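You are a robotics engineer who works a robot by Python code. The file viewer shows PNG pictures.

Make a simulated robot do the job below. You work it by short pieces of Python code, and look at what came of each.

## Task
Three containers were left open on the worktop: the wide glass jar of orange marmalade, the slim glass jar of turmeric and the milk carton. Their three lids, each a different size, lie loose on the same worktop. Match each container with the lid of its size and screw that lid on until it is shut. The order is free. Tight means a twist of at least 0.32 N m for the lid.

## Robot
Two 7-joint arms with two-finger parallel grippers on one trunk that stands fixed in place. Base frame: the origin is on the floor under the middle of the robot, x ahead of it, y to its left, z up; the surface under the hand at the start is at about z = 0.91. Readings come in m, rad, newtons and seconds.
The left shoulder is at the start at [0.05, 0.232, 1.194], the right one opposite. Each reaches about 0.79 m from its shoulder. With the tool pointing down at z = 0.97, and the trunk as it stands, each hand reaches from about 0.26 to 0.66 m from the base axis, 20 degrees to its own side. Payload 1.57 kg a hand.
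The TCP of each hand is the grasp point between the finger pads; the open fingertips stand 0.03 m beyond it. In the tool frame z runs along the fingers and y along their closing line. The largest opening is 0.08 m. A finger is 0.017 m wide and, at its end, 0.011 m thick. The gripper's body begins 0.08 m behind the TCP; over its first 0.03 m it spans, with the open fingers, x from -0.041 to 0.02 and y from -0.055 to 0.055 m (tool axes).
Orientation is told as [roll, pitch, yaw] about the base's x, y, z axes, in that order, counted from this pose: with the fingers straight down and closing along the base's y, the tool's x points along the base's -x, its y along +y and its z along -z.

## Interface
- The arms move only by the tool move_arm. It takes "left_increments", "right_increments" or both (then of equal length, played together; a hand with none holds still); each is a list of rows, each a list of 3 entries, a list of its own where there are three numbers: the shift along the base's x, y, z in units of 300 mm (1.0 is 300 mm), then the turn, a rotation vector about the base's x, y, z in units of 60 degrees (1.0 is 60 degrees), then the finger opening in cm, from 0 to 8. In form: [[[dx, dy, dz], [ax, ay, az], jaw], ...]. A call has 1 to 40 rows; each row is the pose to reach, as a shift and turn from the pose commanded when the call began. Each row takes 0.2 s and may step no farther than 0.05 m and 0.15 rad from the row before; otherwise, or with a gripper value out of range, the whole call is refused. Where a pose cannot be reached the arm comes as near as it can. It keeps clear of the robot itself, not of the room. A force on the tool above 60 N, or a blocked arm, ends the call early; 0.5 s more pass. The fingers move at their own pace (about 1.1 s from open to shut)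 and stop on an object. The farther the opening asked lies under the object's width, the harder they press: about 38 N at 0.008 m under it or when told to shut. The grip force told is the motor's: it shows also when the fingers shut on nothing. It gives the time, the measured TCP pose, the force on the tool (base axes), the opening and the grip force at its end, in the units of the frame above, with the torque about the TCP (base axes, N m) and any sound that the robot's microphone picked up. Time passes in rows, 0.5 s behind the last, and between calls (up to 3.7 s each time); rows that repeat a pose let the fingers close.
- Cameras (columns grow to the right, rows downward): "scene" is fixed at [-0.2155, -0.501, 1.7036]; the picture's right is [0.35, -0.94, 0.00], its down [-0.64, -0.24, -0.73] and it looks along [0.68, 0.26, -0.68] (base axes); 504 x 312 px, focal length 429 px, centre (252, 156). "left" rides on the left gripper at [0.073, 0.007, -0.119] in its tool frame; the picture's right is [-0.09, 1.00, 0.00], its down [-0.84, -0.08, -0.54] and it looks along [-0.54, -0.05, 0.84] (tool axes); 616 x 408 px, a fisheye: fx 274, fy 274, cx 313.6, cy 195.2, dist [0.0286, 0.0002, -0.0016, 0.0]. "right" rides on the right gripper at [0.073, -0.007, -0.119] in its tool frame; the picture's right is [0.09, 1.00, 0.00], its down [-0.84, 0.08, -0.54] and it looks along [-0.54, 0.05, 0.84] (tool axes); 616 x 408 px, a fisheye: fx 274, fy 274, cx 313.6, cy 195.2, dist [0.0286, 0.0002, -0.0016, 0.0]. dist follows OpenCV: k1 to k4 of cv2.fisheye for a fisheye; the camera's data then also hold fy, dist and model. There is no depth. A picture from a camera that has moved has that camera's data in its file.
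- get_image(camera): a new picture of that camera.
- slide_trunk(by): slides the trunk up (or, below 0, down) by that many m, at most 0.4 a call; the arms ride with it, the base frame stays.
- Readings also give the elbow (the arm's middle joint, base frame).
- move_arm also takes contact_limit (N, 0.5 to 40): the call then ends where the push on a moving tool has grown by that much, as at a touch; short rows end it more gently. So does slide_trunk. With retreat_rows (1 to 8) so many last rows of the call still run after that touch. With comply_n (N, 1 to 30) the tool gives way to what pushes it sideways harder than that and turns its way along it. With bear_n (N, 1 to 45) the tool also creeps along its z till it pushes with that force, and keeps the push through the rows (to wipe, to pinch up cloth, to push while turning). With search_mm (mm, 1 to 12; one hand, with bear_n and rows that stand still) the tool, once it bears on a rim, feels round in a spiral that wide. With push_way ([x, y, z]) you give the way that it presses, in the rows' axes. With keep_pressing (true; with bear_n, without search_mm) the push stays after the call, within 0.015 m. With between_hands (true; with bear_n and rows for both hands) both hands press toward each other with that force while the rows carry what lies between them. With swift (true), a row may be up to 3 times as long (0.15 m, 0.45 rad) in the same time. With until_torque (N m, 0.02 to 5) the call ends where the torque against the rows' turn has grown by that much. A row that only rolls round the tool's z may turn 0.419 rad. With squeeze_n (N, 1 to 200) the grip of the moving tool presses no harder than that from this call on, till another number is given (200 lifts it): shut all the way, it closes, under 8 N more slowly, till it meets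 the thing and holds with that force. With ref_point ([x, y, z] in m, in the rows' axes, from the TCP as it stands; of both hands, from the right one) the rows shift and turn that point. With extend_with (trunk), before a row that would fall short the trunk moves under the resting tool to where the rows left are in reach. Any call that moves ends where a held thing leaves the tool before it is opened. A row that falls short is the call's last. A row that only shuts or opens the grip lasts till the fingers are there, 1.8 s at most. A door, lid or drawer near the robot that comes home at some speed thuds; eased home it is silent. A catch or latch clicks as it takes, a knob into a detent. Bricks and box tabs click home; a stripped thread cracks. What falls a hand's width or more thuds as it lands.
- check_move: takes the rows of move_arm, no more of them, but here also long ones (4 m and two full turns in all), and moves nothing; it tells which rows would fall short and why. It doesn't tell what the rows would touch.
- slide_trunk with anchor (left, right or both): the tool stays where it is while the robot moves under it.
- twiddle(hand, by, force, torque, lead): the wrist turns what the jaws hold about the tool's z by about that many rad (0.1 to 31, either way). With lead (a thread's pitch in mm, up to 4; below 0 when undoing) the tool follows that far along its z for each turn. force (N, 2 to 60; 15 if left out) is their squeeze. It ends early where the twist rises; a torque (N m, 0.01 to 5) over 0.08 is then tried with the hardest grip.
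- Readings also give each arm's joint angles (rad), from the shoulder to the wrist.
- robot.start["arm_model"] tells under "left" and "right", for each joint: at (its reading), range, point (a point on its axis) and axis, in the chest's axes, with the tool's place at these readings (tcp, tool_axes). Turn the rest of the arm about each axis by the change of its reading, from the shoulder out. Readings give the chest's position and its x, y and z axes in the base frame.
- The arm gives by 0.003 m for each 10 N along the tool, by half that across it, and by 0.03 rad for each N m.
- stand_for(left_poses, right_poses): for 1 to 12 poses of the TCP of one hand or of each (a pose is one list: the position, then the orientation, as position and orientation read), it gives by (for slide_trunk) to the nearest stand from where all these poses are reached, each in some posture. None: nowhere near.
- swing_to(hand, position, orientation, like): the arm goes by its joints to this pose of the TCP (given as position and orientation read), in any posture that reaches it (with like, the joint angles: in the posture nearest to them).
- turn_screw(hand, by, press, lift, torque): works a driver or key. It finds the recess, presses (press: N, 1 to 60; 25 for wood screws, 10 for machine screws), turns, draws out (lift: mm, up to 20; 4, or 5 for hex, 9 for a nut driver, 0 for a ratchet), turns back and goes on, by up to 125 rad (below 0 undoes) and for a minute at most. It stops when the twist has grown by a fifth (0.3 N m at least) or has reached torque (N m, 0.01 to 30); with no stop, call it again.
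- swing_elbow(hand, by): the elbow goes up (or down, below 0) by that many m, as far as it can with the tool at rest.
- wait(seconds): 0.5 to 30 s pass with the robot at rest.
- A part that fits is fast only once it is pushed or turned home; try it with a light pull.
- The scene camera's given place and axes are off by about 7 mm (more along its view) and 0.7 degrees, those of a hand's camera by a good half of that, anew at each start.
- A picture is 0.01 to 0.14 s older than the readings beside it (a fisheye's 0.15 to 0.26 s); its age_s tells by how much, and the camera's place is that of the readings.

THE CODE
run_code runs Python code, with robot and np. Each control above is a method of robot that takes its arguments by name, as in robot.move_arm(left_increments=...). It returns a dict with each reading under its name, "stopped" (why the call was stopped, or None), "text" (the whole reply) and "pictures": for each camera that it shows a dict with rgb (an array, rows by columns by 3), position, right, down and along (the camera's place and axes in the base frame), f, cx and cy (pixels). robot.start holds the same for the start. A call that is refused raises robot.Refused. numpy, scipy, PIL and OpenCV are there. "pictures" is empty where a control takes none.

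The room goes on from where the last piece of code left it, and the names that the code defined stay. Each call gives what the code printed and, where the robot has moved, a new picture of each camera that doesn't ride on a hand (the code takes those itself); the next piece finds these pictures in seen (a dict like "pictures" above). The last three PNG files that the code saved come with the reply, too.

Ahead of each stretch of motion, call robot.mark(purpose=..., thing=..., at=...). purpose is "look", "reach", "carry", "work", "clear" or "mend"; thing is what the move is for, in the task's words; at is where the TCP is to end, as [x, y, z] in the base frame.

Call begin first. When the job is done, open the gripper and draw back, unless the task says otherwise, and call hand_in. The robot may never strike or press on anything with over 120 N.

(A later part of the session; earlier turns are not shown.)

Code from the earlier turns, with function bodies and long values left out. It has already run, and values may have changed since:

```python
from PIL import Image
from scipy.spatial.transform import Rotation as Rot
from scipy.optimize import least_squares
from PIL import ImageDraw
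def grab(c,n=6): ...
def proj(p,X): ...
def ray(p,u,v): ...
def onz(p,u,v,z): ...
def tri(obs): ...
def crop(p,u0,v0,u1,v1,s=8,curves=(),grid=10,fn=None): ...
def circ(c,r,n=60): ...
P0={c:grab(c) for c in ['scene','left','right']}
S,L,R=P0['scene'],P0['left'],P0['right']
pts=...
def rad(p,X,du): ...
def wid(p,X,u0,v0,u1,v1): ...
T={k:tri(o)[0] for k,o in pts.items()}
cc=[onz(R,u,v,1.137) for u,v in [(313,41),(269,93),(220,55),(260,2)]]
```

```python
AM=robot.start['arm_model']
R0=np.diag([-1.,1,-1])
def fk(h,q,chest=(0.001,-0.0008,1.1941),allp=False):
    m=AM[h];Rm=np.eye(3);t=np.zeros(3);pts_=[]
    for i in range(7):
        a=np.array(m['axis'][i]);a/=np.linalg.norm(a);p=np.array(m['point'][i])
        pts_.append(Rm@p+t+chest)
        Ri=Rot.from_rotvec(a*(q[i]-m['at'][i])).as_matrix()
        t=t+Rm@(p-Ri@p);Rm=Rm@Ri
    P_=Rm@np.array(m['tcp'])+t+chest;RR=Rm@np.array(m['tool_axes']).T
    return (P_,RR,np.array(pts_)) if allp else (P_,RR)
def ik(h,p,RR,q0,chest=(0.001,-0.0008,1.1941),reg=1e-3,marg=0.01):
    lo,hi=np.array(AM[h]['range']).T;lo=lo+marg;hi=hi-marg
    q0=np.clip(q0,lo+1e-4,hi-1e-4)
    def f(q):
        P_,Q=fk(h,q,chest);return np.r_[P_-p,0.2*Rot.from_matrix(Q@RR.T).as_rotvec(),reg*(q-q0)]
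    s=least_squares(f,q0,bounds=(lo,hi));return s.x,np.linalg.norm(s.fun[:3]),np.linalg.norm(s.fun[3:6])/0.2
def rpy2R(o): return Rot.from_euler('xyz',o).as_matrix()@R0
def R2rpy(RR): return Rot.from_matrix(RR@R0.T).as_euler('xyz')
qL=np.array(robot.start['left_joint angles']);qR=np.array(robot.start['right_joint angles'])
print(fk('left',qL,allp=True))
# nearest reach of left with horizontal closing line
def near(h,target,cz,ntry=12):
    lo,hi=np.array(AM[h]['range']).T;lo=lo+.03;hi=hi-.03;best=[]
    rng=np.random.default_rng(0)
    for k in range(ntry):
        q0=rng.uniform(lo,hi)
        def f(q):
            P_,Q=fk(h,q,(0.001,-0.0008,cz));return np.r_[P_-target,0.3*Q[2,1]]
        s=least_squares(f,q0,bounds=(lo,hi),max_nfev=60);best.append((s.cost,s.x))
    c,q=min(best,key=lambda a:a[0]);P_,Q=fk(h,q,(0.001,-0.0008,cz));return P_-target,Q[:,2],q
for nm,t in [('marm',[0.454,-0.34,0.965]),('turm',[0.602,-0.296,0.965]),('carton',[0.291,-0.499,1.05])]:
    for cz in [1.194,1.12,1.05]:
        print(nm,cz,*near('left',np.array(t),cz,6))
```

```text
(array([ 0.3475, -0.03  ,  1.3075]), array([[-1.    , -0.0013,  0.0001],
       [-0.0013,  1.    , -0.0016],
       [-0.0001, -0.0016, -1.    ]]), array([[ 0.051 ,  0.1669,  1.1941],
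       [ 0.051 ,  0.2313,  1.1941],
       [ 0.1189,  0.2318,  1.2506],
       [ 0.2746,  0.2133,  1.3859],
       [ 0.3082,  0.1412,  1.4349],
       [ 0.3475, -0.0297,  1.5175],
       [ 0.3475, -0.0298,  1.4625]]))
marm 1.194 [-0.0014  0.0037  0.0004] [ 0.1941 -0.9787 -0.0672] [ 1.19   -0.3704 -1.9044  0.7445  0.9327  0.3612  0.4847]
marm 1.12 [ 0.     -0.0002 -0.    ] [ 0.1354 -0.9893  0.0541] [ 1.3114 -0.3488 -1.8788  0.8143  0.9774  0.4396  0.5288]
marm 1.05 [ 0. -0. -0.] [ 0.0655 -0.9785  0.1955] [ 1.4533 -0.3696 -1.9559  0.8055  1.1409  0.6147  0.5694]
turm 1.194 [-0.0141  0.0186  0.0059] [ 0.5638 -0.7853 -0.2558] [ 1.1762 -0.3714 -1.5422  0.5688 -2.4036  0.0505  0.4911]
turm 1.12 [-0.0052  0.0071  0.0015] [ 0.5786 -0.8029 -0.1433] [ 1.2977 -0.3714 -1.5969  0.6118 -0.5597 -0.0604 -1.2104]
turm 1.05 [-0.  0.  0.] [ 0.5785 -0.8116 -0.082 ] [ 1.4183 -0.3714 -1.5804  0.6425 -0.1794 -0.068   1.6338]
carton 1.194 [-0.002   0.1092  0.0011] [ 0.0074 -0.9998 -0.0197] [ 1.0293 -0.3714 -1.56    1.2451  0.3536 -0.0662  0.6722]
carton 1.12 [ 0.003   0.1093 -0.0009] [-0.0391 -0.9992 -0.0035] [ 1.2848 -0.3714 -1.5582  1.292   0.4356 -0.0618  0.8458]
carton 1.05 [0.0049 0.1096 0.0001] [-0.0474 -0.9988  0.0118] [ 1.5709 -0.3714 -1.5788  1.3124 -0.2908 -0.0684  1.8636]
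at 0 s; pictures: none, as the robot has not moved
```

```python
def side(az,pit):
    az=np.radians(az);pit=np.radians(pit)
    z=np.array([np.cos(az)*np.cos(pit),np.sin(az)*np.cos(pit),-np.sin(pit)])
    x=np.array([0,0,1.])-z*z[2];x/=np.linalg.norm(x);return np.stack([x,np.cross(z,x),z],1)
def down(yaw): return rpy2R([0,0,np.radians(yaw)])
CMD={h:[np.array(robot.start[h+'_position']),rpy2R(robot.start[h+'_orientation']),8.0] for h in ['left','right']}
def row(h,p,RR,j):
    return [list(map(float,(np.array(p)-CMD[h][0])/0.3)),list(map(float,Rot.from_matrix(RR@CMD[h][1].T).as_rotvec()/np.radians(60))),float(j)]
def pose(p,RR): return [float(v) for v in np.r_[p,R2rpy(RR)]]
for nm,c,azs in [('marm',[0.454,-0.34,0.965],[-65,-70,-75,-80]),('turm',[0.602,-0.296,0.97],[-50,-55,-60])]:
  for az in azs:
    for pit in [10,18]:
        RR=side(az,pit);p=np.array(c)-0.014*RR[:,2]
        r=robot.stand_for(left_poses=[pose(p,RR)])
        print(nm,az,pit,r.get('by'),[round(ik('left',p,RR,np.array([1.3,-.35,-1.6,.7,0,0,1.5]),(0.001,-0.0008,cz))[1],4) for cz in (1.194,1.15,1.12,1.08)])
print(r)
r=robot.check_move(right_increments=[row('right',[0.5,-0.175,1.05],down(170),8)]);print(r)
```

```text
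marm -65 10 -0.2 [np.float64(0.0), np.float64(0.0007), np.float64(0.0031), np.float64(0.0064)]
marm -65 18 -0.1 [np.float64(0.0026), np.float64(0.0055), np.float64(0.0078), np.float64(0.0108)]
marm -70 10 -0.2 [np.float64(0.0), np.float64(0.0), np.float64(0.0), np.float64(0.0)]
marm -70 18 -0.1 [np.float64(0.0), np.float64(0.0), np.float64(0.0006), np.float64(0.0038)]
marm -75 10 -0.2 [np.float64(0.0), np.float64(0.0), np.float64(0.0), np.float64(0.0)]
marm -75 18 -0.1 [np.float64(0.0), np.float64(0.0), np.float64(0.0), np.float64(0.0)]
marm -80 10 -0.2 [np.float64(0.0), np.float64(0.0), np.float64(0.0), np.float64(0.0)]
marm -80 18 -0.1 [np.float64(0.0), np.float64(0.0), np.float64(0.0), np.float64(0.0)]
turm -50 10 -0.2 [np.float64(0.0071), np.float64(0.0064), np.float64(0.0067), np.float64(0.0076)]
turm -50 18 None [np.float64(0.0106), np.float64(0.0087), np.float64(0.009), np.float64(0.0098)]
turm -55 10 -0.2 [np.float64(0.0079), np.float64(0.0), np.float64(0.0), np.float64(0.0009)]
turm -55 18 None [np.float64(0.0073), np.float64(0.0019), np.float64(0.0023), np.float64(0.0033)]
turm -60 10 None [np.float64(0.0101), np.float64(0.0006), np.float64(0.0), np.float64(0.0)]
turm -60 18 None [np.float64(0.0094), np.float64(0.0012), np.float64(0.0001), np.float64(0.0)]
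{'stopped': None, 'text': 'by: None', 'by': None, 'pictures': {}}
{'stopped': None, 'text': "right hand would fall short: row 1 (row 1: the arm would meet the robot's body; short by 0.147 m and 1.117 rad; another posture of the arm reaches the last pose; with extend_with the robot looks for a place from which the rows are in reach)", 'right hand would fall short': "row 1 (row 1: the arm would meet the robot's body; short by 0.147 m and 1.117 rad; another posture of the arm reaches the last pose; with extend_with the robot looks for a place from which the rows are in reach)", 'pictures': {}}
at 0 s; pictures: scene
```

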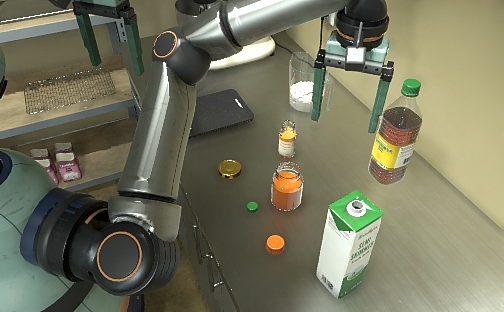

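```python
import time
def chk(h,poses):
    r=robot.check_move(**{h+'_increments':[row(h,p,RR,8) for p,RR in poses]});return r['text']
t0=time.time()
for nm,c,azs in [('marm',[0.454,-0.34,0.965],[-70,-80]),('turm',[0.602,-0.296,0.97],[-55,-60])]:
  for az in azs:
    for pit in [10,16]:
      for dz in [0,0.06,0.12]:
        RR=side(az,pit);p=np.array(c)-0.014*RR[:,2]+[0,0,dz]
        q=ik('left',p,RR,np.array([1.3,-.35,-1.6,.7,1,0.3,0.5]))
        print(nm,az,pit,dz,q[0].round(2),round(q[1],4),chk('left',[(p-0.1*RR[:,2],RR),(p,RR)])[:220])
print(time.time()-t0)
```

```text
marm -70 10 0 [ 0.64 -0.39 -0.94  1.02  0.95 -0.37  2.5 ] 0.0 every row is in reach
marm -70 10 0.06 [ 0.7  -0.39 -0.92  1.16  0.73 -0.5   2.78] 0.0 every row is in reach
marm -70 10 0.12 [ 0.83 -0.39 -0.93  1.24  0.66 -0.61  2.99] 0.0 every row is in reach
marm -70 16 0 [ 0.7  -0.39 -0.97  1.05  0.76 -0.48  2.75] 0.0 every row is in reach
marm -70 16 0.06 [ 0.78 -0.39 -0.96  1.16  0.67 -0.61  2.94] 0.0 every row is in reach
marm -70 16 0.12 [ 0.9  -0.39 -0.92  1.22  0.71 -0.71  2.99] 0.0032 every row is in reach
marm -80 10 0 [ 0.94 -0.31 -1.29  0.87  2.   -0.31  1.92] 0.0 every row is in reach
marm -80 10 0.06 [ 1.23 -0.24 -1.57  1.03  2.25 -0.14  2.12] 0.0 every row is in reach
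marm -80 10 0.12 [ 1.06 -0.28 -1.12  1.11  1.31 -0.47  2.69] 0.0 every row is in reach
marm -80 16 0 [ 1.13 -0.29 -1.55  0.9   2.05 -0.22  2.2 ] 0.0 every row is in reach
marm -80 16 0.06 [ 1.07 -0.28 -1.24  1.03  1.38 -0.44  2.66] 0.0 every row is in reach
marm -80 16 0.12 [ 1.11 -0.31 -1.11  1.1   1.22 -0.59  2.8 ] 0.0 every row is in reach
turm -55 10 0 [ 1.1  -0.39 -1.37  0.52  2.85 -0.04  1.31] 0.0079 left hand would fall short: row 2 (row 2: joint 2, 7 at its end (1 is at the shoulder); short by 0.012 m and 0.0 rad; the last pose is in reach with the trunk moved by -0.05 m; with extend_with the robot looks for a plac
turm -55 10 0.06 [ 1.32 -0.35 -1.67  0.65  2.72  0.06  1.87] 0.0 every row is in reach
turm -55 10 0.12 [ 1.59 -0.33 -1.93  0.77  2.85  0.12  2.16] 0.0 every row is in reach
turm -55 16 0 [ 1.2  -0.39 -1.55  0.53  1.4  -0.07  2.99] 0.0068 left hand would fall short: row 2 (row 2: joint 2 at its end (1 is at the shoulder); short by 0.008 m and 0.0 rad; the last pose is in reach with the trunk moved by -0.05 m; with extend_with the robot looks for a place f
turm -55 16 0.06 [ 1.52 -0.39 -2.04  0.65  2.85  0.05  2.2 ] 0.0009 every row is in reach
turm -55 16 0.12 [ 1.74 -0.39 -2.17  0.75  2.85  0.04  2.49] 0.0011 every row is in reach
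turm -60 10 0 [ 1.13 -0.39 -1.4   0.46  2.85 -0.17  1.34] 0.0102 left hand would fall short: row 2 (row 2: joint 2 at its end (1 is at the shoulder); short by 0.013 m and 0.0 rad; the last pose is in reach with the trunk moved by -0.05 m; with extend_with the robot looks for a place f
turm -60 10 0.06 [ 1.18 -0.38 -1.21  0.55  1.91 -0.19  2.17] 0.0 every row is in reach
turm -60 10 0.12 [ 1.16 -0.39 -0.9   0.7   1.16 -0.38  2.66] 0.0 every row is in reach
turm -60 16 0 [ 1.22 -0.39 -1.56  0.48  2.46 -0.14  1.93] 0.0091 left hand would fall short: row 2 (row 2: joint 2 at its end (1 is at the shoulder); short by 0.009 m and 0.0 rad; the last pose is in reach with the trunk moved by -0.05 m; with extend_with the robot looks for a place f
turm -60 16 0.06 [ 1.23 -0.39 -1.21  0.55  1.53 -0.29  2.58] 0.0 every row is in reach
turm -60 16 0.12 [ 1.25 -0.39 -0.98  0.67  1.14 -0.46  2.81] 0.0 every row is in reach
6.838127851486206
at 0 s; pictures: scene
```

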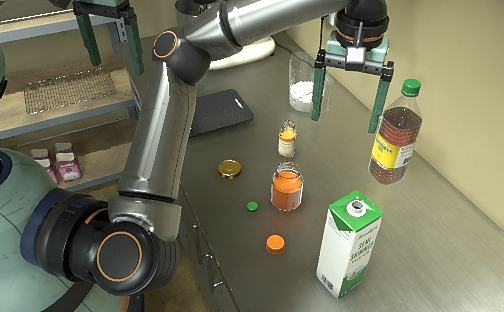

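```python
def scan(h,p,RR,cz,q3s,seed):
    lo,hi=np.array(AM[h]['range']).T;out=[]
    for q3 in q3s:
        def f(x):
            q=np.r_[x[:2],q3,x[2:5],0];P_,Q=fk(h,q,(0.001,-0.0008,cz));return np.r_[P_-p,0.2*(Q[:,2]-RR[:,2])]
        idx=[0,1,3,4,5]
        x0=np.array([1.7,0.2,1.5,np.clip((np.pi-abs(q3))*np.sign(q3),-2.8,2.8),1.6])
        s=least_squares(f,x0,bounds=(lo[idx],hi[idx]),max_nfev=40)
        if np.linalg.norm(s.fun)<1e-3:
            q=np.r_[s.x[:2],q3,s.x[2:],0];P_,Q,J=fk(h,q,(0.001,-0.0008,cz),True)
            print('   ',q.round(2),'elbow',J[3].round(3),'yaw@q7=0',np.degrees(R2rpy(Q)[2]).round())
keys={'gold':[0.5,-0.175,0.942],'goldup':[0.49,-0.22,1.08],'marm':[0.454,-0.34,1.05],'orange':[0.318,-0.357,0.942],'green':[0.401,-0.274,0.942],'turm':[0.602,-0.296,1.06],'carton':[0.291,-0.499,1.18]}
for k,p in keys.items():
    print(k);scan('right',np.array(p),down(0),1.144,[-2.55,-2.2,-1.8,-1.4,1.4,1.8,2.2,2.4,2.55],0)
    print(chk('right',[(np.array(p)+[0,0,.05],down(60))]))
```

```text
gold
    [ 2.18  0.31 -2.55  1.49 -0.79  1.    0.  ] elbow [ 0.293 -0.312  1.293] yaw@q7=0 -143.0
    [ 2.    0.49 -2.2   1.49 -1.14  1.21  0.  ] elbow [ 0.3   -0.357  1.244] yaw@q7=0 -134.0
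    [ 1.74  0.59 -1.8   1.49 -1.42  1.45  0.  ] elbow [ 0.304 -0.38   1.183] yaw@q7=0 -130.0
    [ 1.47  0.6  -1.4   1.49 -1.66  1.68  0.  ] elbow [ 0.305 -0.382  1.123] yaw@q7=0 -129.0
right hand would fall short: row 1 (row 1: the arm would meet the robot's body; short by 0.175 m and 0.419 rad; another posture of the arm reaches the last pose; with extend_with the robot looks for a place from which the rows are in reach)
goldup
    [ 2.46  0.41 -2.55  1.44 -0.68  1.32  0.  ] elbow [ 0.237 -0.34   1.347] yaw@q7=0 -152.0
    [ 2.28  0.57 -2.2   1.44 -0.97  1.49  0.  ] elbow [ 0.253 -0.379  1.303] yaw@q7=0 -143.0
    [ 2.04  0.66 -1.8   1.44 -1.22  1.69  0.  ] elbow [ 0.271 -0.399  1.25 ] yaw@q7=0 -137.0
    [ 1.78  0.67 -1.4   1.44 -1.44  1.89  0.  ] elbow [ 0.288 -0.4    1.198] yaw@q7=0 -134.0
right hand would fall short: row 1 (row 1: the arm would meet the robot's body; short by 0.062 m and 0.209 rad; another posture of the arm reaches the last pose; with extend_with the robot looks for a place from which the rows are in reach)
marm
    [ 2.5   0.82 -2.55  1.6  -0.98  1.38  0.  ] elbow [ 0.19  -0.44   1.302] yaw@q7=0 -156.0
    [ 2.29  0.95 -2.2   1.6  -1.18  1.56  0.  ] elbow [ 0.196 -0.464  1.257] yaw@q7=0 -151.0
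    [ 2.02  1.02 -1.8   1.6  -1.34  1.72  0.  ] elbow [ 0.206 -0.474  1.213] yaw@q7=0 -148.0
    [ 1.73  1.03 -1.4   1.6  -1.48  1.87  0.  ] elbow [ 0.217 -0.475  1.174] yaw@q7=0 -146.0
    [ 2.29 -0.4   2.2   1.6   0.9   1.32  0.  ] elbow [ 0.267 -0.133  1.319] yaw@q7=0 129.0
    [ 2.42 -0.3   2.4   1.6   0.71  1.2   0.  ] elbow [ 0.251 -0.159  1.348] yaw@q7=0 136.0
    [ 2.5  -0.2   2.55  1.6   0.54  1.13  0.  ] elbow [ 0.238 -0.186  1.367] yaw@q7=0 142.0
every row is in reach
orange
    [ 2.54  1.47 -2.55  2.22 -1.51  1.51  0.  ] elbow [ 0.087 -0.525  1.168] yaw@q7=0 -140.0
    [ 2.21  1.5  -2.2   2.22 -1.53  1.55  0.  ] elbow [ 0.087 -0.526  1.156] yaw@q7=0 -140.0
    [ 1.82  1.51 -1.8   2.22 -1.55  1.58  0.  ] elbow [ 0.087 -0.526  1.149] yaw@q7=0 -140.0
    [ 1.43  1.51 -1.4   2.22 -1.56  1.6   0.  ] elbow [ 0.088 -0.526  1.142] yaw@q7=0 -140.0
    [ 2.4  -0.31  2.4   2.22  1.05  0.8   0.  ] elbow [ 0.254 -0.155  1.344] yaw@q7=0 103.0
    [ 2.54 -0.14  2.55  2.22  0.79  0.62  0.  ] elbow [ 0.231 -0.203  1.376] yaw@q7=0 115.0
every row is in reach
green
    [ 2.35  0.84 -2.55  1.98 -1.21  1.09  0.  ] elbow [ 0.208 -0.444  1.277] yaw@q7=0 -134.0
    [ 2.1   1.   -2.2   1.98 -1.37  1.31  0.  ] elbow [ 0.207 -0.471  1.222] yaw@q7=0 -131.0
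    [ 1.78  1.07 -1.8   1.98 -1.49  1.49  0.  ] elbow [ 0.206 -0.482  1.173] yaw@q7=0 -129.0
    [ 1.45  1.08 -1.4   1.98 -1.6   1.65  0.  ] elbow [ 0.207 -0.483  1.129] yaw@q7=0 -129.0
right hand would fall short: row 1 (row 1: the arm would meet the robot's body; short by 0.065 m and 0.209 rad; another posture of the arm reaches the last pose; with extend_with the robot looks for a place from which the rows are in reach)
turm
    [ 2.02  0.27 -2.55  0.55 -0.64  1.57  0.  ] elbow [ 0.317 -0.3    1.254] yaw@q7=0 -177.0
    [ 1.95  0.33 -2.2   0.55 -0.97  1.64  0.  ] elbow [ 0.319 -0.314  1.239] yaw@q7=0 -173.0
    [ 1.86  0.37 -1.8   0.55 -1.33  1.73  0.  ] elbow [ 0.322 -0.322  1.219] yaw@q7=0 -171.0
    [ 1.75  0.38 -1.4   0.55 -1.69  1.84  0.  ] elbow [ 0.327 -0.323  1.197] yaw@q7=0 -170.0
    [ 1.75 -0.15  1.4   0.55  1.65  1.83  0.  ] elbow [ 0.34  -0.207  1.2  ] yaw@q7=0 157.0
    [ 1.86 -0.15  1.8   0.55  1.27  1.72  0.  ] elbow [ 0.334 -0.208  1.223] yaw@q7=0 158.0
    [ 1.95 -0.11  2.2   0.55  0.89  1.62  0.  ] elbow [ 0.329 -0.218  1.243] yaw@q7=0 161.0
    [ 1.99 -0.07  2.4   0.55  0.69  1.58  0.  ] elbow [ 0.326 -0.225  1.252] yaw@q7=0 163.0
    [ 2.02 -0.04  2.55  0.55  0.54  1.56  0.  ] elbow [ 0.324 -0.233  1.257] yaw@q7=0 165.0
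every row is in reach
carton
    [ 2.22 -0.11  1.4   1.59  0.91  1.76  0.  ] elbow [ 0.284 -0.221  1.324] yaw@q7=0 88.0
    [ 2.57 -0.1   1.8   1.59  0.58  1.51  0.  ] elbow [ 0.214 -0.224  1.39 ] yaw@q7=0 103.0
    [2.92 0.06 2.2  1.59 0.15 1.37 0.  ] elbow [ 0.127 -0.268  1.427] yaw@q7=0 125.0
every row is in reach
at 0 s; pictures: scene
```

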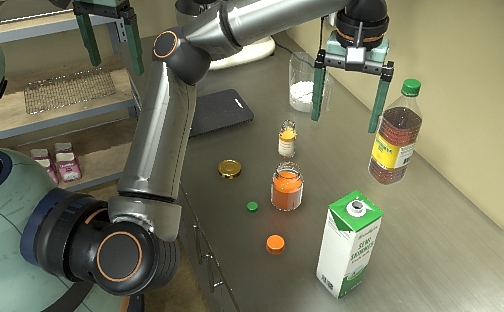

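```python
from scipy.interpolate import PchipInterpolator, CubicSpline
from scipy.spatial.transform import Slerp
LAST=dict(robot.start); YAW={'right':0.0}
def show(r,hs=('left','right')):
    global LAST
    LAST=r
    print('t',r.get('time'),'stopped',r['stopped'],'chest',r.get('chest position'))
    for h in hs:
        print(h,'p',r[h+'_position'],'o',np.degrees(r[h+'_orientation']).round(1),'F',r[h+'_force'],'T',r[h+'_ft_torque'],'w',r[h+'_grip_width'],'gf',r[h+'_gripper_force'],'\n    q',r[h+'_joint angles'],'el',r[h+'_elbow'])
    for k in r:
        if k not in robot.start: print('  ',k,':',r[k])
def ease(n,a=0.25):
    t=(np.arange(n)+0.5)/n;v=np.minimum(1,np.minimum(t,1-t)/a);v=np.sin(v*np.pi/2);return np.cumsum(v)/v.sum()
def path(h,wps,n,yawmode=False):
    # wps: (s,p,R or yaw,jaw)
    s=[0]+[w[0] for w in wps];Pp=np.array([CMD[h][0]]+[w[1] for w in wps],float);J=[CMD[h][2]]+[w[3] for w in wps]
    u=np.clip(ease(n),0,1);p=PchipInterpolator(s,Pp)(u);j=np.interp(u,s,J)
    if yawmode: Rs=[down(y) for y in PchipInterpolator(s,[YAW[h]]+[w[2] for w in wps])(u)]
    else: Rs=Slerp(s,Rot.from_matrix([CMD[h][1]]+[w[2] for w in wps]))(u).as_matrix()
    return [(p[i],Rs[i],j[i]) for i in range(n)]
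def rows(h,tr):
    out=[];prev=np.zeros(3)
    for p,RR,j in tr:
        r=row(h,p,RR,j);v=np.array(r[1]);nv=np.linalg.norm(v)
        if nv>1e-6:
            v=min([v,v*(1-6/nv),v*(1+6/nv)],key=lambda a:np.linalg.norm(a-prev))
        r[1]=list(map(float,v));prev=v;out.append(r)
    return out
def steps(h,tr):
    a=[tuple(CMD[h])]+list(tr)
    return max(np.linalg.norm(a[i+1][0]-a[i][0]) for i in range(len(tr))),max(Rot.from_matrix(a[i+1][1]@a[i][1].T).magnitude() for i in range(len(tr)))
def simq(h,tr,dz=0,every=3):
    q=np.array(LAST[h+'_joint angles']);ch=np.array(LAST['chest position'])
    for i,(p,RR,j) in enumerate(tr):
        q,e,er=ik(h,p,RR,q,ch,marg=0.002);J=fk(h,q,ch,True)[2]
        if i%every==every-1 or i==len(tr)-1: print(i,(p+[0,0,dz]).round(3),q.round(2),round(e,4),'el',(J[3]+[0,0,dz]).round(3),'wr',(J[5]+[0,0,dz]).round(3))
def dry(**tr):
    for h in tr: print(h,'steps',steps(h,tr[h]))
    print(robot.check_move(**{h+'_increments':rows(h,t) for h,t in tr.items()})['text'])
def go(left=None,right=None,**kw):
    tr={h:t for h,t in (('left',left),('right',right)) if t is not None}
    r=robot.move_arm(**{h+'_increments':rows(h,t) for h,t in tr.items()},**kw)
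    for h,t in tr.items():
        if r['stopped'] or 'bear_n' in kw or 'comply_n' in kw: CMD[h]=[np.array(r[h+'_position']),rpy2R(r[h+'_orientation']),t[-1][2]]
        else: CMD[h]=[np.array(t[-1][0]),t[-1][1],t[-1][2]]
    show(r);return r
RT=side(-57,12);TUR=np.array([0.602,-0.297,0.968])
up=np.array([0,0,0.05])
tl=path('left',[(1,TUR-0.11*RT[:,2]+up,RT,8)],24)
trr=path('right',[(0.4,np.array([0.335,-0.365,1.20])+up,60,7),(1,np.array([0.318,-0.357,1.0])+up,145,5.5)],24,True)
dry(left=tl,right=trr);simq('left',tl,-0.05);simq('right',trr,-0.05)
```

```text
left steps (np.float64(0.01912620865523956), 0.12107410347771706)
right steps (np.float64(0.020675158164562057), 0.13296719455069947)
every row is in reach
2 [ 0.358 -0.04   1.242] [ 2.21  0.03 -1.36  1.15  2.18 -1.92  1.44] 0.0 el [0.284 0.221 1.324] wr [ 0.366 -0.022  1.451]
5 [ 0.385 -0.064  1.206] [ 2.09  0.1  -1.38  1.22  2.19 -1.69  1.64] 0.0 el [0.306 0.24  1.293] wr [ 0.405 -0.002  1.405]
8 [ 0.415 -0.091  1.165] [ 1.94  0.18 -1.41  1.32  2.16 -1.39  1.86] 0.0 el [0.323 0.264 1.253] wr [0.435 0.017 1.344]
11 [ 0.445 -0.118  1.124] [ 1.8   0.24 -1.45  1.42  2.09 -1.05  2.08] 0.0 el [0.333 0.283 1.213] wr [0.45  0.03  1.273]
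14 [ 0.475 -0.145  1.084] [ 1.69  0.27 -1.54  1.49  1.96 -0.68  2.35] 0.0 el [0.338 0.29  1.178] wr [0.452 0.029 1.199]
17 [ 0.505 -0.172  1.043] [ 1.68  0.21 -1.78  1.5   1.68 -0.22  2.9 ] 0.0 el [0.342 0.274 1.172] wr [0.446 0.012 1.124]
20 [ 0.532 -0.197  1.006] [ 1.88 -0.07 -2.29  1.42  2.4   0.39  2.8 ] 0.0 el [0.334 0.196 1.22 ] wr [ 0.436 -0.018  1.059]
23 [ 0.543 -0.207  0.991] [ 1.82 -0.14 -2.32  1.35  2.55  0.5   2.77] 0.0 el [0.335 0.175 1.203] wr [ 0.432 -0.034  1.034]
2 [ 0.349 -0.431  1.238] [ 2.21 -0.23  1.34  1.4   0.97  1.99  1.62] 0.0 el [ 0.282 -0.184  1.321] wr [ 0.349 -0.431  1.448]
5 [ 0.343 -0.394  1.227] [ 2.24 -0.37  1.4   1.54  0.92  1.95  1.28] 0.0 el [ 0.27  -0.144  1.321] wr [ 0.343 -0.394  1.437]
8 [ 0.337 -0.368  1.208] [ 2.14 -0.4   1.33  1.62  0.97  2.01  0.82] 0.0129 el [ 0.283 -0.136  1.299] wr [ 0.342 -0.389  1.419]
11 [ 0.332 -0.363  1.182] [ 2.05 -0.4   1.28  1.7   1.02  2.01  0.36] 0.0204 el [ 0.295 -0.136  1.278] wr [ 0.337 -0.394  1.393]
14 [ 0.327 -0.36   1.14 ] [ 1.89 -0.4   1.2   1.84  1.12  2.01 -0.12] 0.0253 el [ 0.313 -0.136  1.239] wr [ 0.329 -0.398  1.351]
17 [ 0.323 -0.358  1.085] [ 1.7  -0.4   1.16  1.98  1.26  2.01 -0.58] 0.0278 el [ 0.326 -0.135  1.187] wr [ 0.322 -0.4    1.295]
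20 [ 0.319 -0.357  1.027] [ 1.5  -0.4   1.17  2.08  1.43  2.01 -0.95] 0.0289 el [ 0.329 -0.135  1.134] wr [ 0.317 -0.401  1.237]
23 [ 0.318 -0.357  1.   ] [ 1.42 -0.4   1.18  2.1   1.51  2.01 -1.08] 0.0293 el [ 0.327 -0.135  1.11 ] wr [ 0.316 -0.403  1.21 ]
at 0 s; pictures: scene
```

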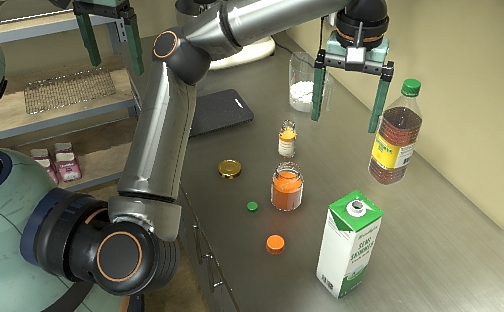

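```python
VIEWS=[]
def snap(hs=('left','right'),n=4):
    out={}
    for h in hs:
        p=grab(h,n);p['hand']=h
        if h!='scene': p['tcp']=np.array(LAST[h+'_position']);p['R']=rpy2R(LAST[h+'_orientation'])
        VIEWS.append(p);out[h]=p;print('view',len(VIEWS)-1,h)
        Image.fromarray(p['rgb']).resize((p['rgb'].shape[1]*2,p['rgb'].shape[0]*2),Image.BICUBIC).save(h+'.png')
    return out
for h in ['scene','left','right']:
    p=P0[h];p['hand']=h
    if h!='scene': p['tcp']=np.array(LAST[h+'_position']);p['R']=rpy2R(LAST[h+'_orientation'])
    VIEWS.append(p)
robot.mark(purpose='reach',thing='orange lid of the turmeric jar',at=[0.318,-0.357,0.943])
r=robot.slide_trunk(by=-0.05);show(r)
for h in CMD: CMD[h][0]=CMD[h][0]-[0,0,0.05]
PRE=TUR-0.11*RT[:,2]
Rmid=Slerp([0,1],Rot.from_matrix([CMD['left'][1],RT]))(0.5).as_matrix()
tl=path('left',[(1,(PRE+CMD['left'][0])/2,Rmid,8)],12)
trr=path('right',[(0.6,np.array([0.336,-0.375,1.20]),42,7.3),(1,np.array([0.33,-0.36,1.14]),70,7)],12,True)
print(steps('left',tl),steps('right',trr))
c=robot.check_move(left_increments=rows('left',tl),right_increments=rows('right',trr))['text'];print(c)
if c.startswith('every'):
    go(left=tl,right=trr);YAW['right']=70;snap()
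```

```text
t 1.2 stopped None chest [0.0009, 0.0004, 1.1441]
left p [0.3471, -0.0296, 1.2579] o [-0.1 -0.1  0.1] F [0.4, -0.7, 0.2] T [0.02, 0.02, 0.03] w 0.0799 gf 0.0 
    q [2.265, 0.003, -1.351, 1.131, 2.166, -2.009, 1.346] el [0.2746, 0.2155, 1.3379]
right p [0.3502, -0.4483, 1.2399] o [-0.1 -0.1 -0.1] F [-0.2, -0.2, 0.2] T [-0.02, 0.01, 0.0] w 0.0801 gf 0.0 
    q [2.189, -0.168, 1.312, 1.337, 1.005, 2.011, 1.761] el [0.2857, -0.2013, 1.3179]
(np.float64(0.019062114310857317), 0.12066836884290523) (np.float64(0.01663618868215833), 0.12386123533920262)
every row is in reach
t 4.7 stopped None chest [0.0011, 0.0003, 1.1442]
left p [0.4464, -0.1196, 1.1249] o [-29.8  35.1  43.3] F [0.0, -0.2, 0.5] T [-0.03, -0.02, 0.0] w 0.0799 gf 0.1 
    q [1.871, 0.243, -1.555, 1.412, 2.19, -0.991, 2.032] el [0.3277, 0.2847, 1.2315]
right p [0.3287, -0.3612, 1.1406] o [ 0.   0.  70.1] F [-0.1, 0.9, 0.7] T [0.04, 0.03, -0.01] w 0.0709 gf 0.0 
    q [2.758, -0.396, 2.232, 1.894, 0.557, 1.347, 0.93] el [0.1668, -0.1319, 1.3958]
   left joints allow a turn about the tool's z of : [5.061, -1.222]
   right joints allow a turn about the tool's z of : [2.094, -4.189]
view 3 left
view 4 right
at 5 s; pictures: scene, left.png, right.png
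```

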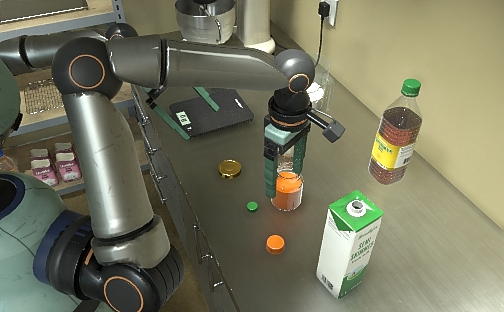

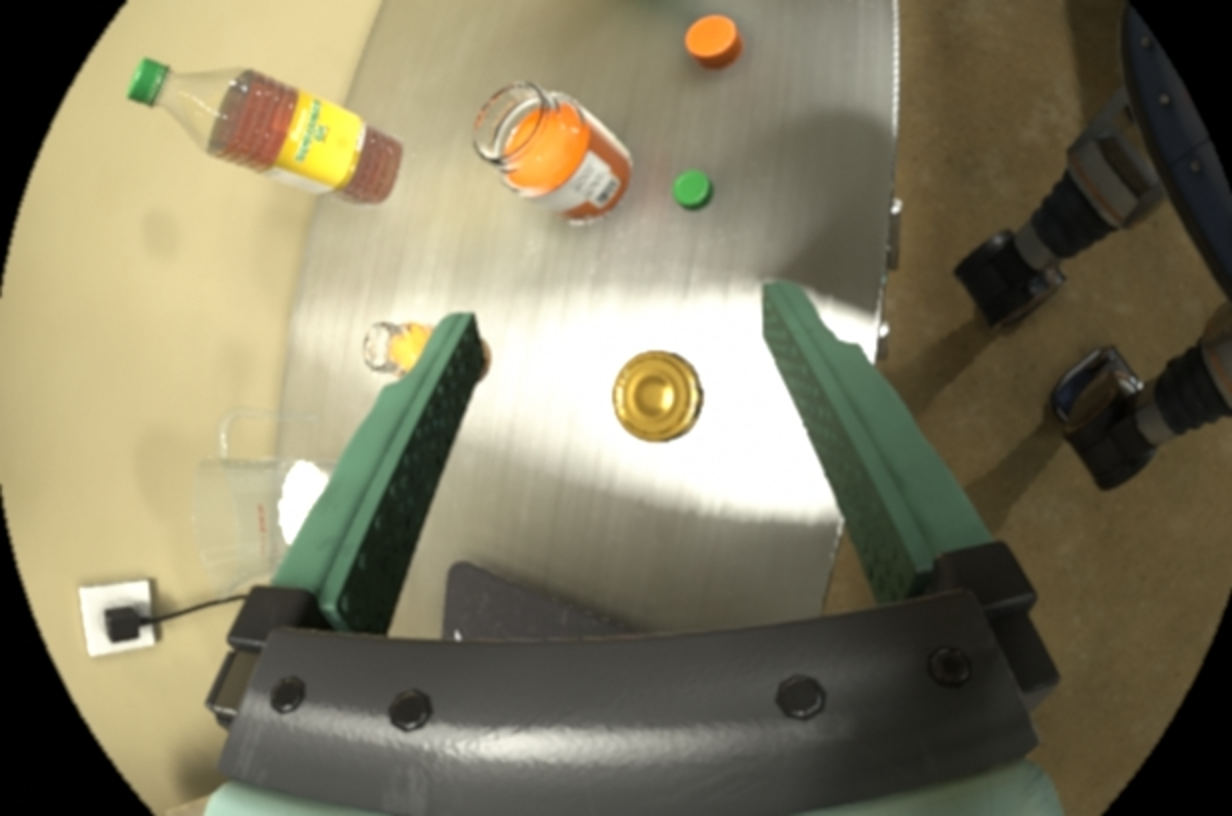

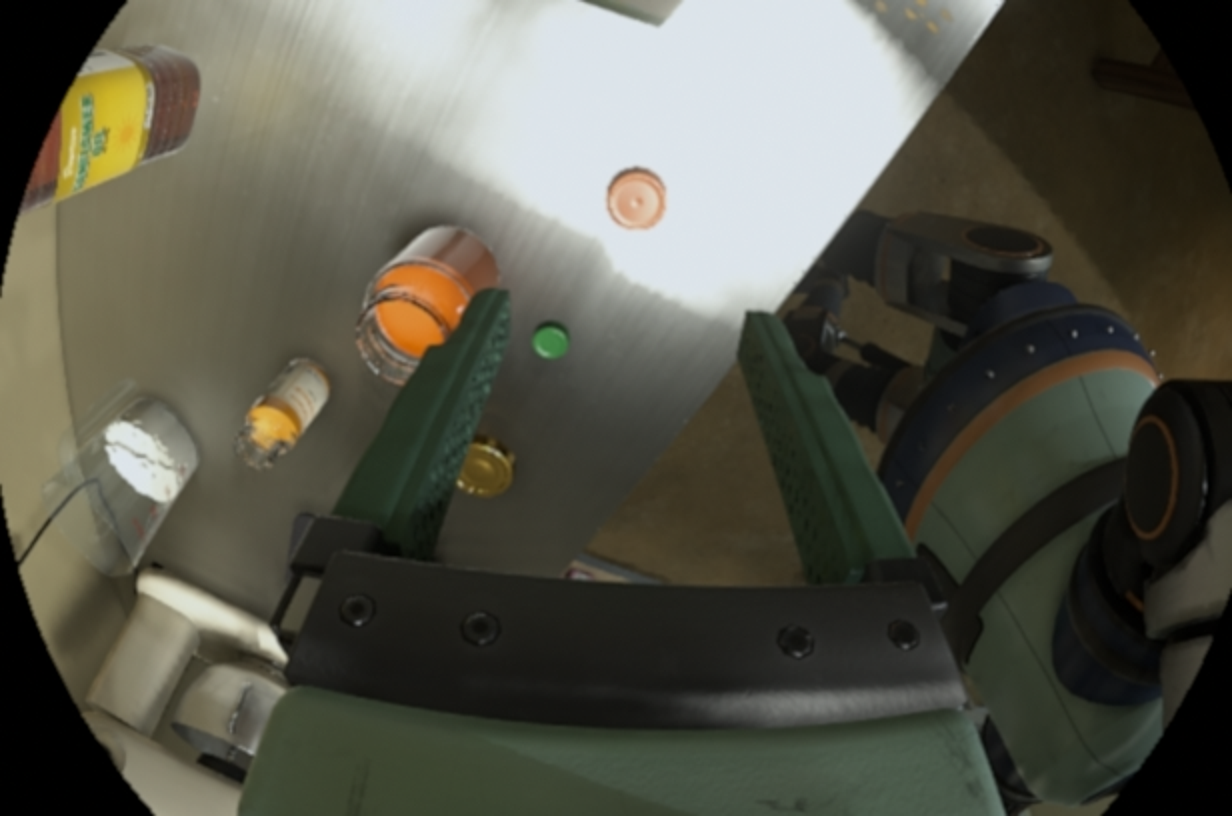

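```python
print(tri([(VIEWS[4],318,100.3),(VIEWS[3],355.5,19.5),(L,145,92.5),(R,368.2,68.7)]))
print(tri([(VIEWS[4],275,170.5),(VIEWS[3],345,94),(L,193.3,123.2),(R,403.2,118.7)]))
tl=path('left',[(1,PRE,RT,8)],13)
trr=path('right',[(1,np.array([0.319,-0.357,0.995]),145,5.5)],13,True)
print(steps('left',tl),steps('right',trr))
c=robot.check_move(left_increments=rows('left',tl),right_increments=rows('right',trr))['text'];print(c)
if c.startswith('every'):
    go(left=tl,right=trr);YAW['right']=145;snap()
```

```text
(array([ 0.3224, -0.3586,  0.9345]), [array([ 2.8, -0.5]), array([ 0.5, -2.5]), array([2.3, 1.9]), array([-1.2,  0.6])])
(array([ 0.4061, -0.2751,  0.9234]), [array([1.5, 0.3]), array([ 1.4, -2.6]), array([1.6, 1.4]), array([-1.4,  0.8])])
(np.float64(0.017613549458265116), 0.11149855928899244) (np.float64(0.013625182498852036), 0.12262370789317657)
every row is in reach
t 7.6 stopped None chest [0.0013, 0.0006, 1.1442]
left p [0.546, -0.2083, 0.9901] o [ -0.3  78.  122.7] F [0.4, 0.1, 0.4] T [-0.03, 0.03, 0.03] w 0.0799 gf 0.0 
    q [1.71, -0.068, -2.164, 1.332, 2.606, 0.412, 2.524] el [0.339, 0.1944, 1.1738]
right p [0.3196, -0.3582, 0.9938] o [  0.1  -0.1 145. ] F [-0.1, -0.5, 0.4] T [-0.01, 0.0, -0.02] w 0.0561 gf 0.1 
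    q [2.69, -0.175, 2.522, 2.183, 0.586, 0.759, -0.361] el [0.1923, -0.1941, 1.4008]
   left joints allow a turn about the tool's z of : [6.109, -1.047]
   right joints allow a turn about the tool's z of : [1.047, -2.618]
view 5 left
view 6 right
at 8 s; pictures: scene, left.png, right.png
```

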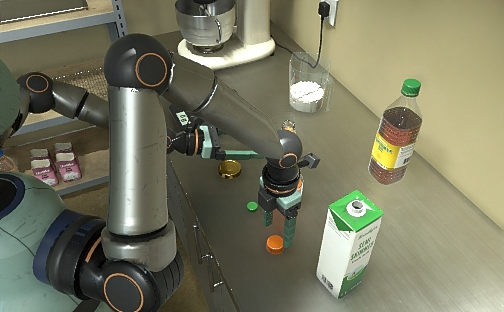

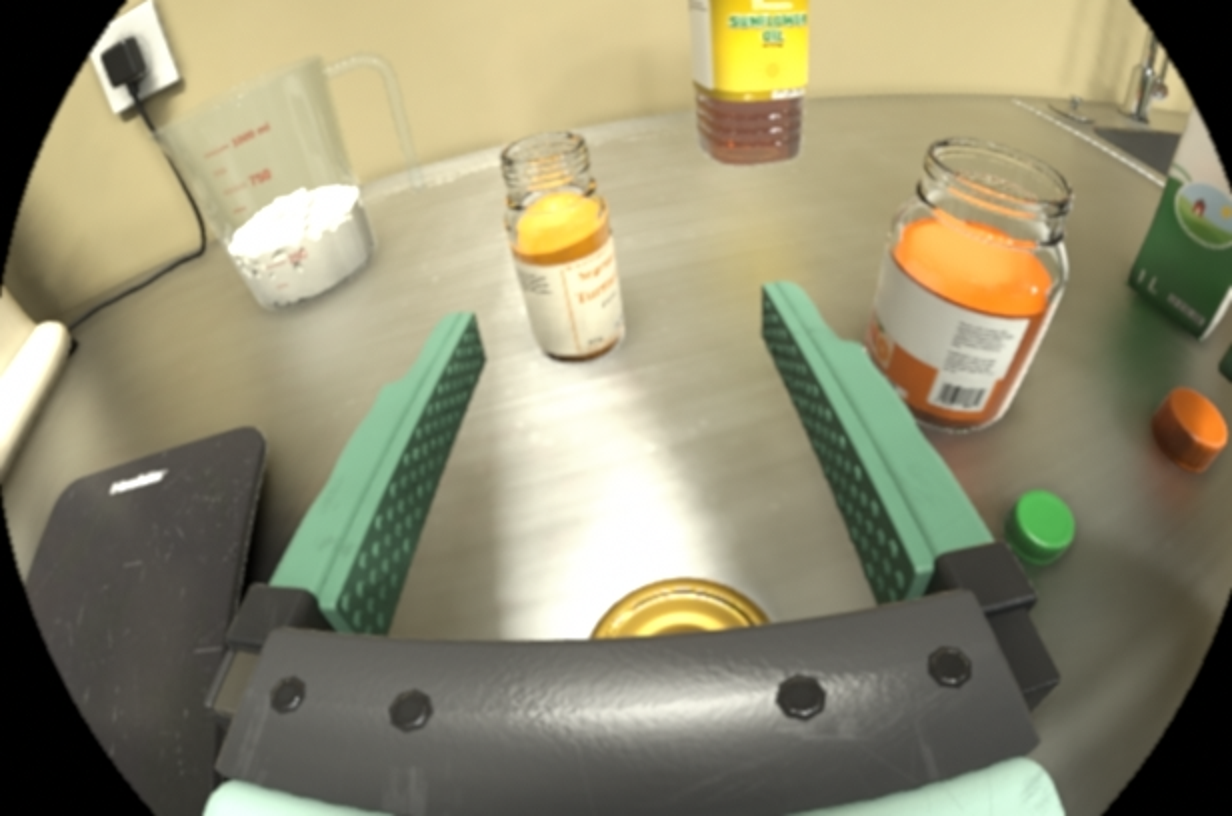

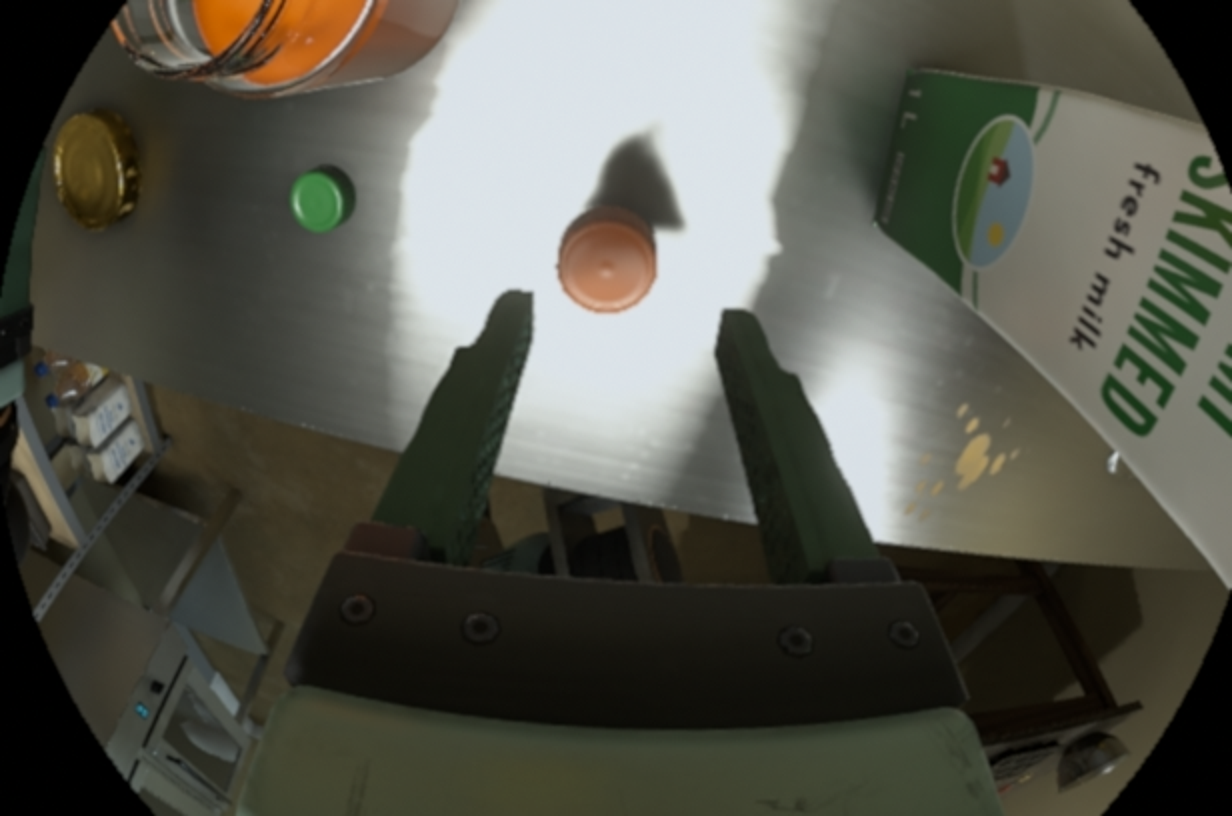

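```python
def sheet(items,half=20,s=10,fn='a.png',cols=4,grid=5):
    ims=[]
    for it in items:
        p,X=it[0],it[1];cur=it[2] if len(it)>2 else ()
        hh=it[3] if len(it)>3 else half
        u,v=proj(p,X)[0].round().astype(int)
        ims.append(crop(p,u-hh,v-hh,u+hh,v+hh,half*s//hh,cur,grid=10 if grid else 0))
    W=2*half*s;n=len(ims);sh=Image.new('RGB',(W*min(cols,n),W*(-(-n//cols))))
    for i,im in enumerate(ims): sh.paste(im,(W*(i%cols),W*(i//cols)))
    sh.save(fn)
V=VIEWS
sheet([(V[i],X,(),hh) for X,hs in [([0.322,-0.358,0.93],[20,20,25,33]),([0.405,-0.275,0.92],[20,20,25,20]),([0.503,-0.176,0.922],[25,20,50,33])] for i,hh in zip([3,4,5,6],hs)])
crop(V[5],230,55,340,190,10,fn='b.png');crop(V[6],230,90,400,200,9,fn='c.png')
```

```text
at 8 s; pictures: a.png, b.png, c.png
```

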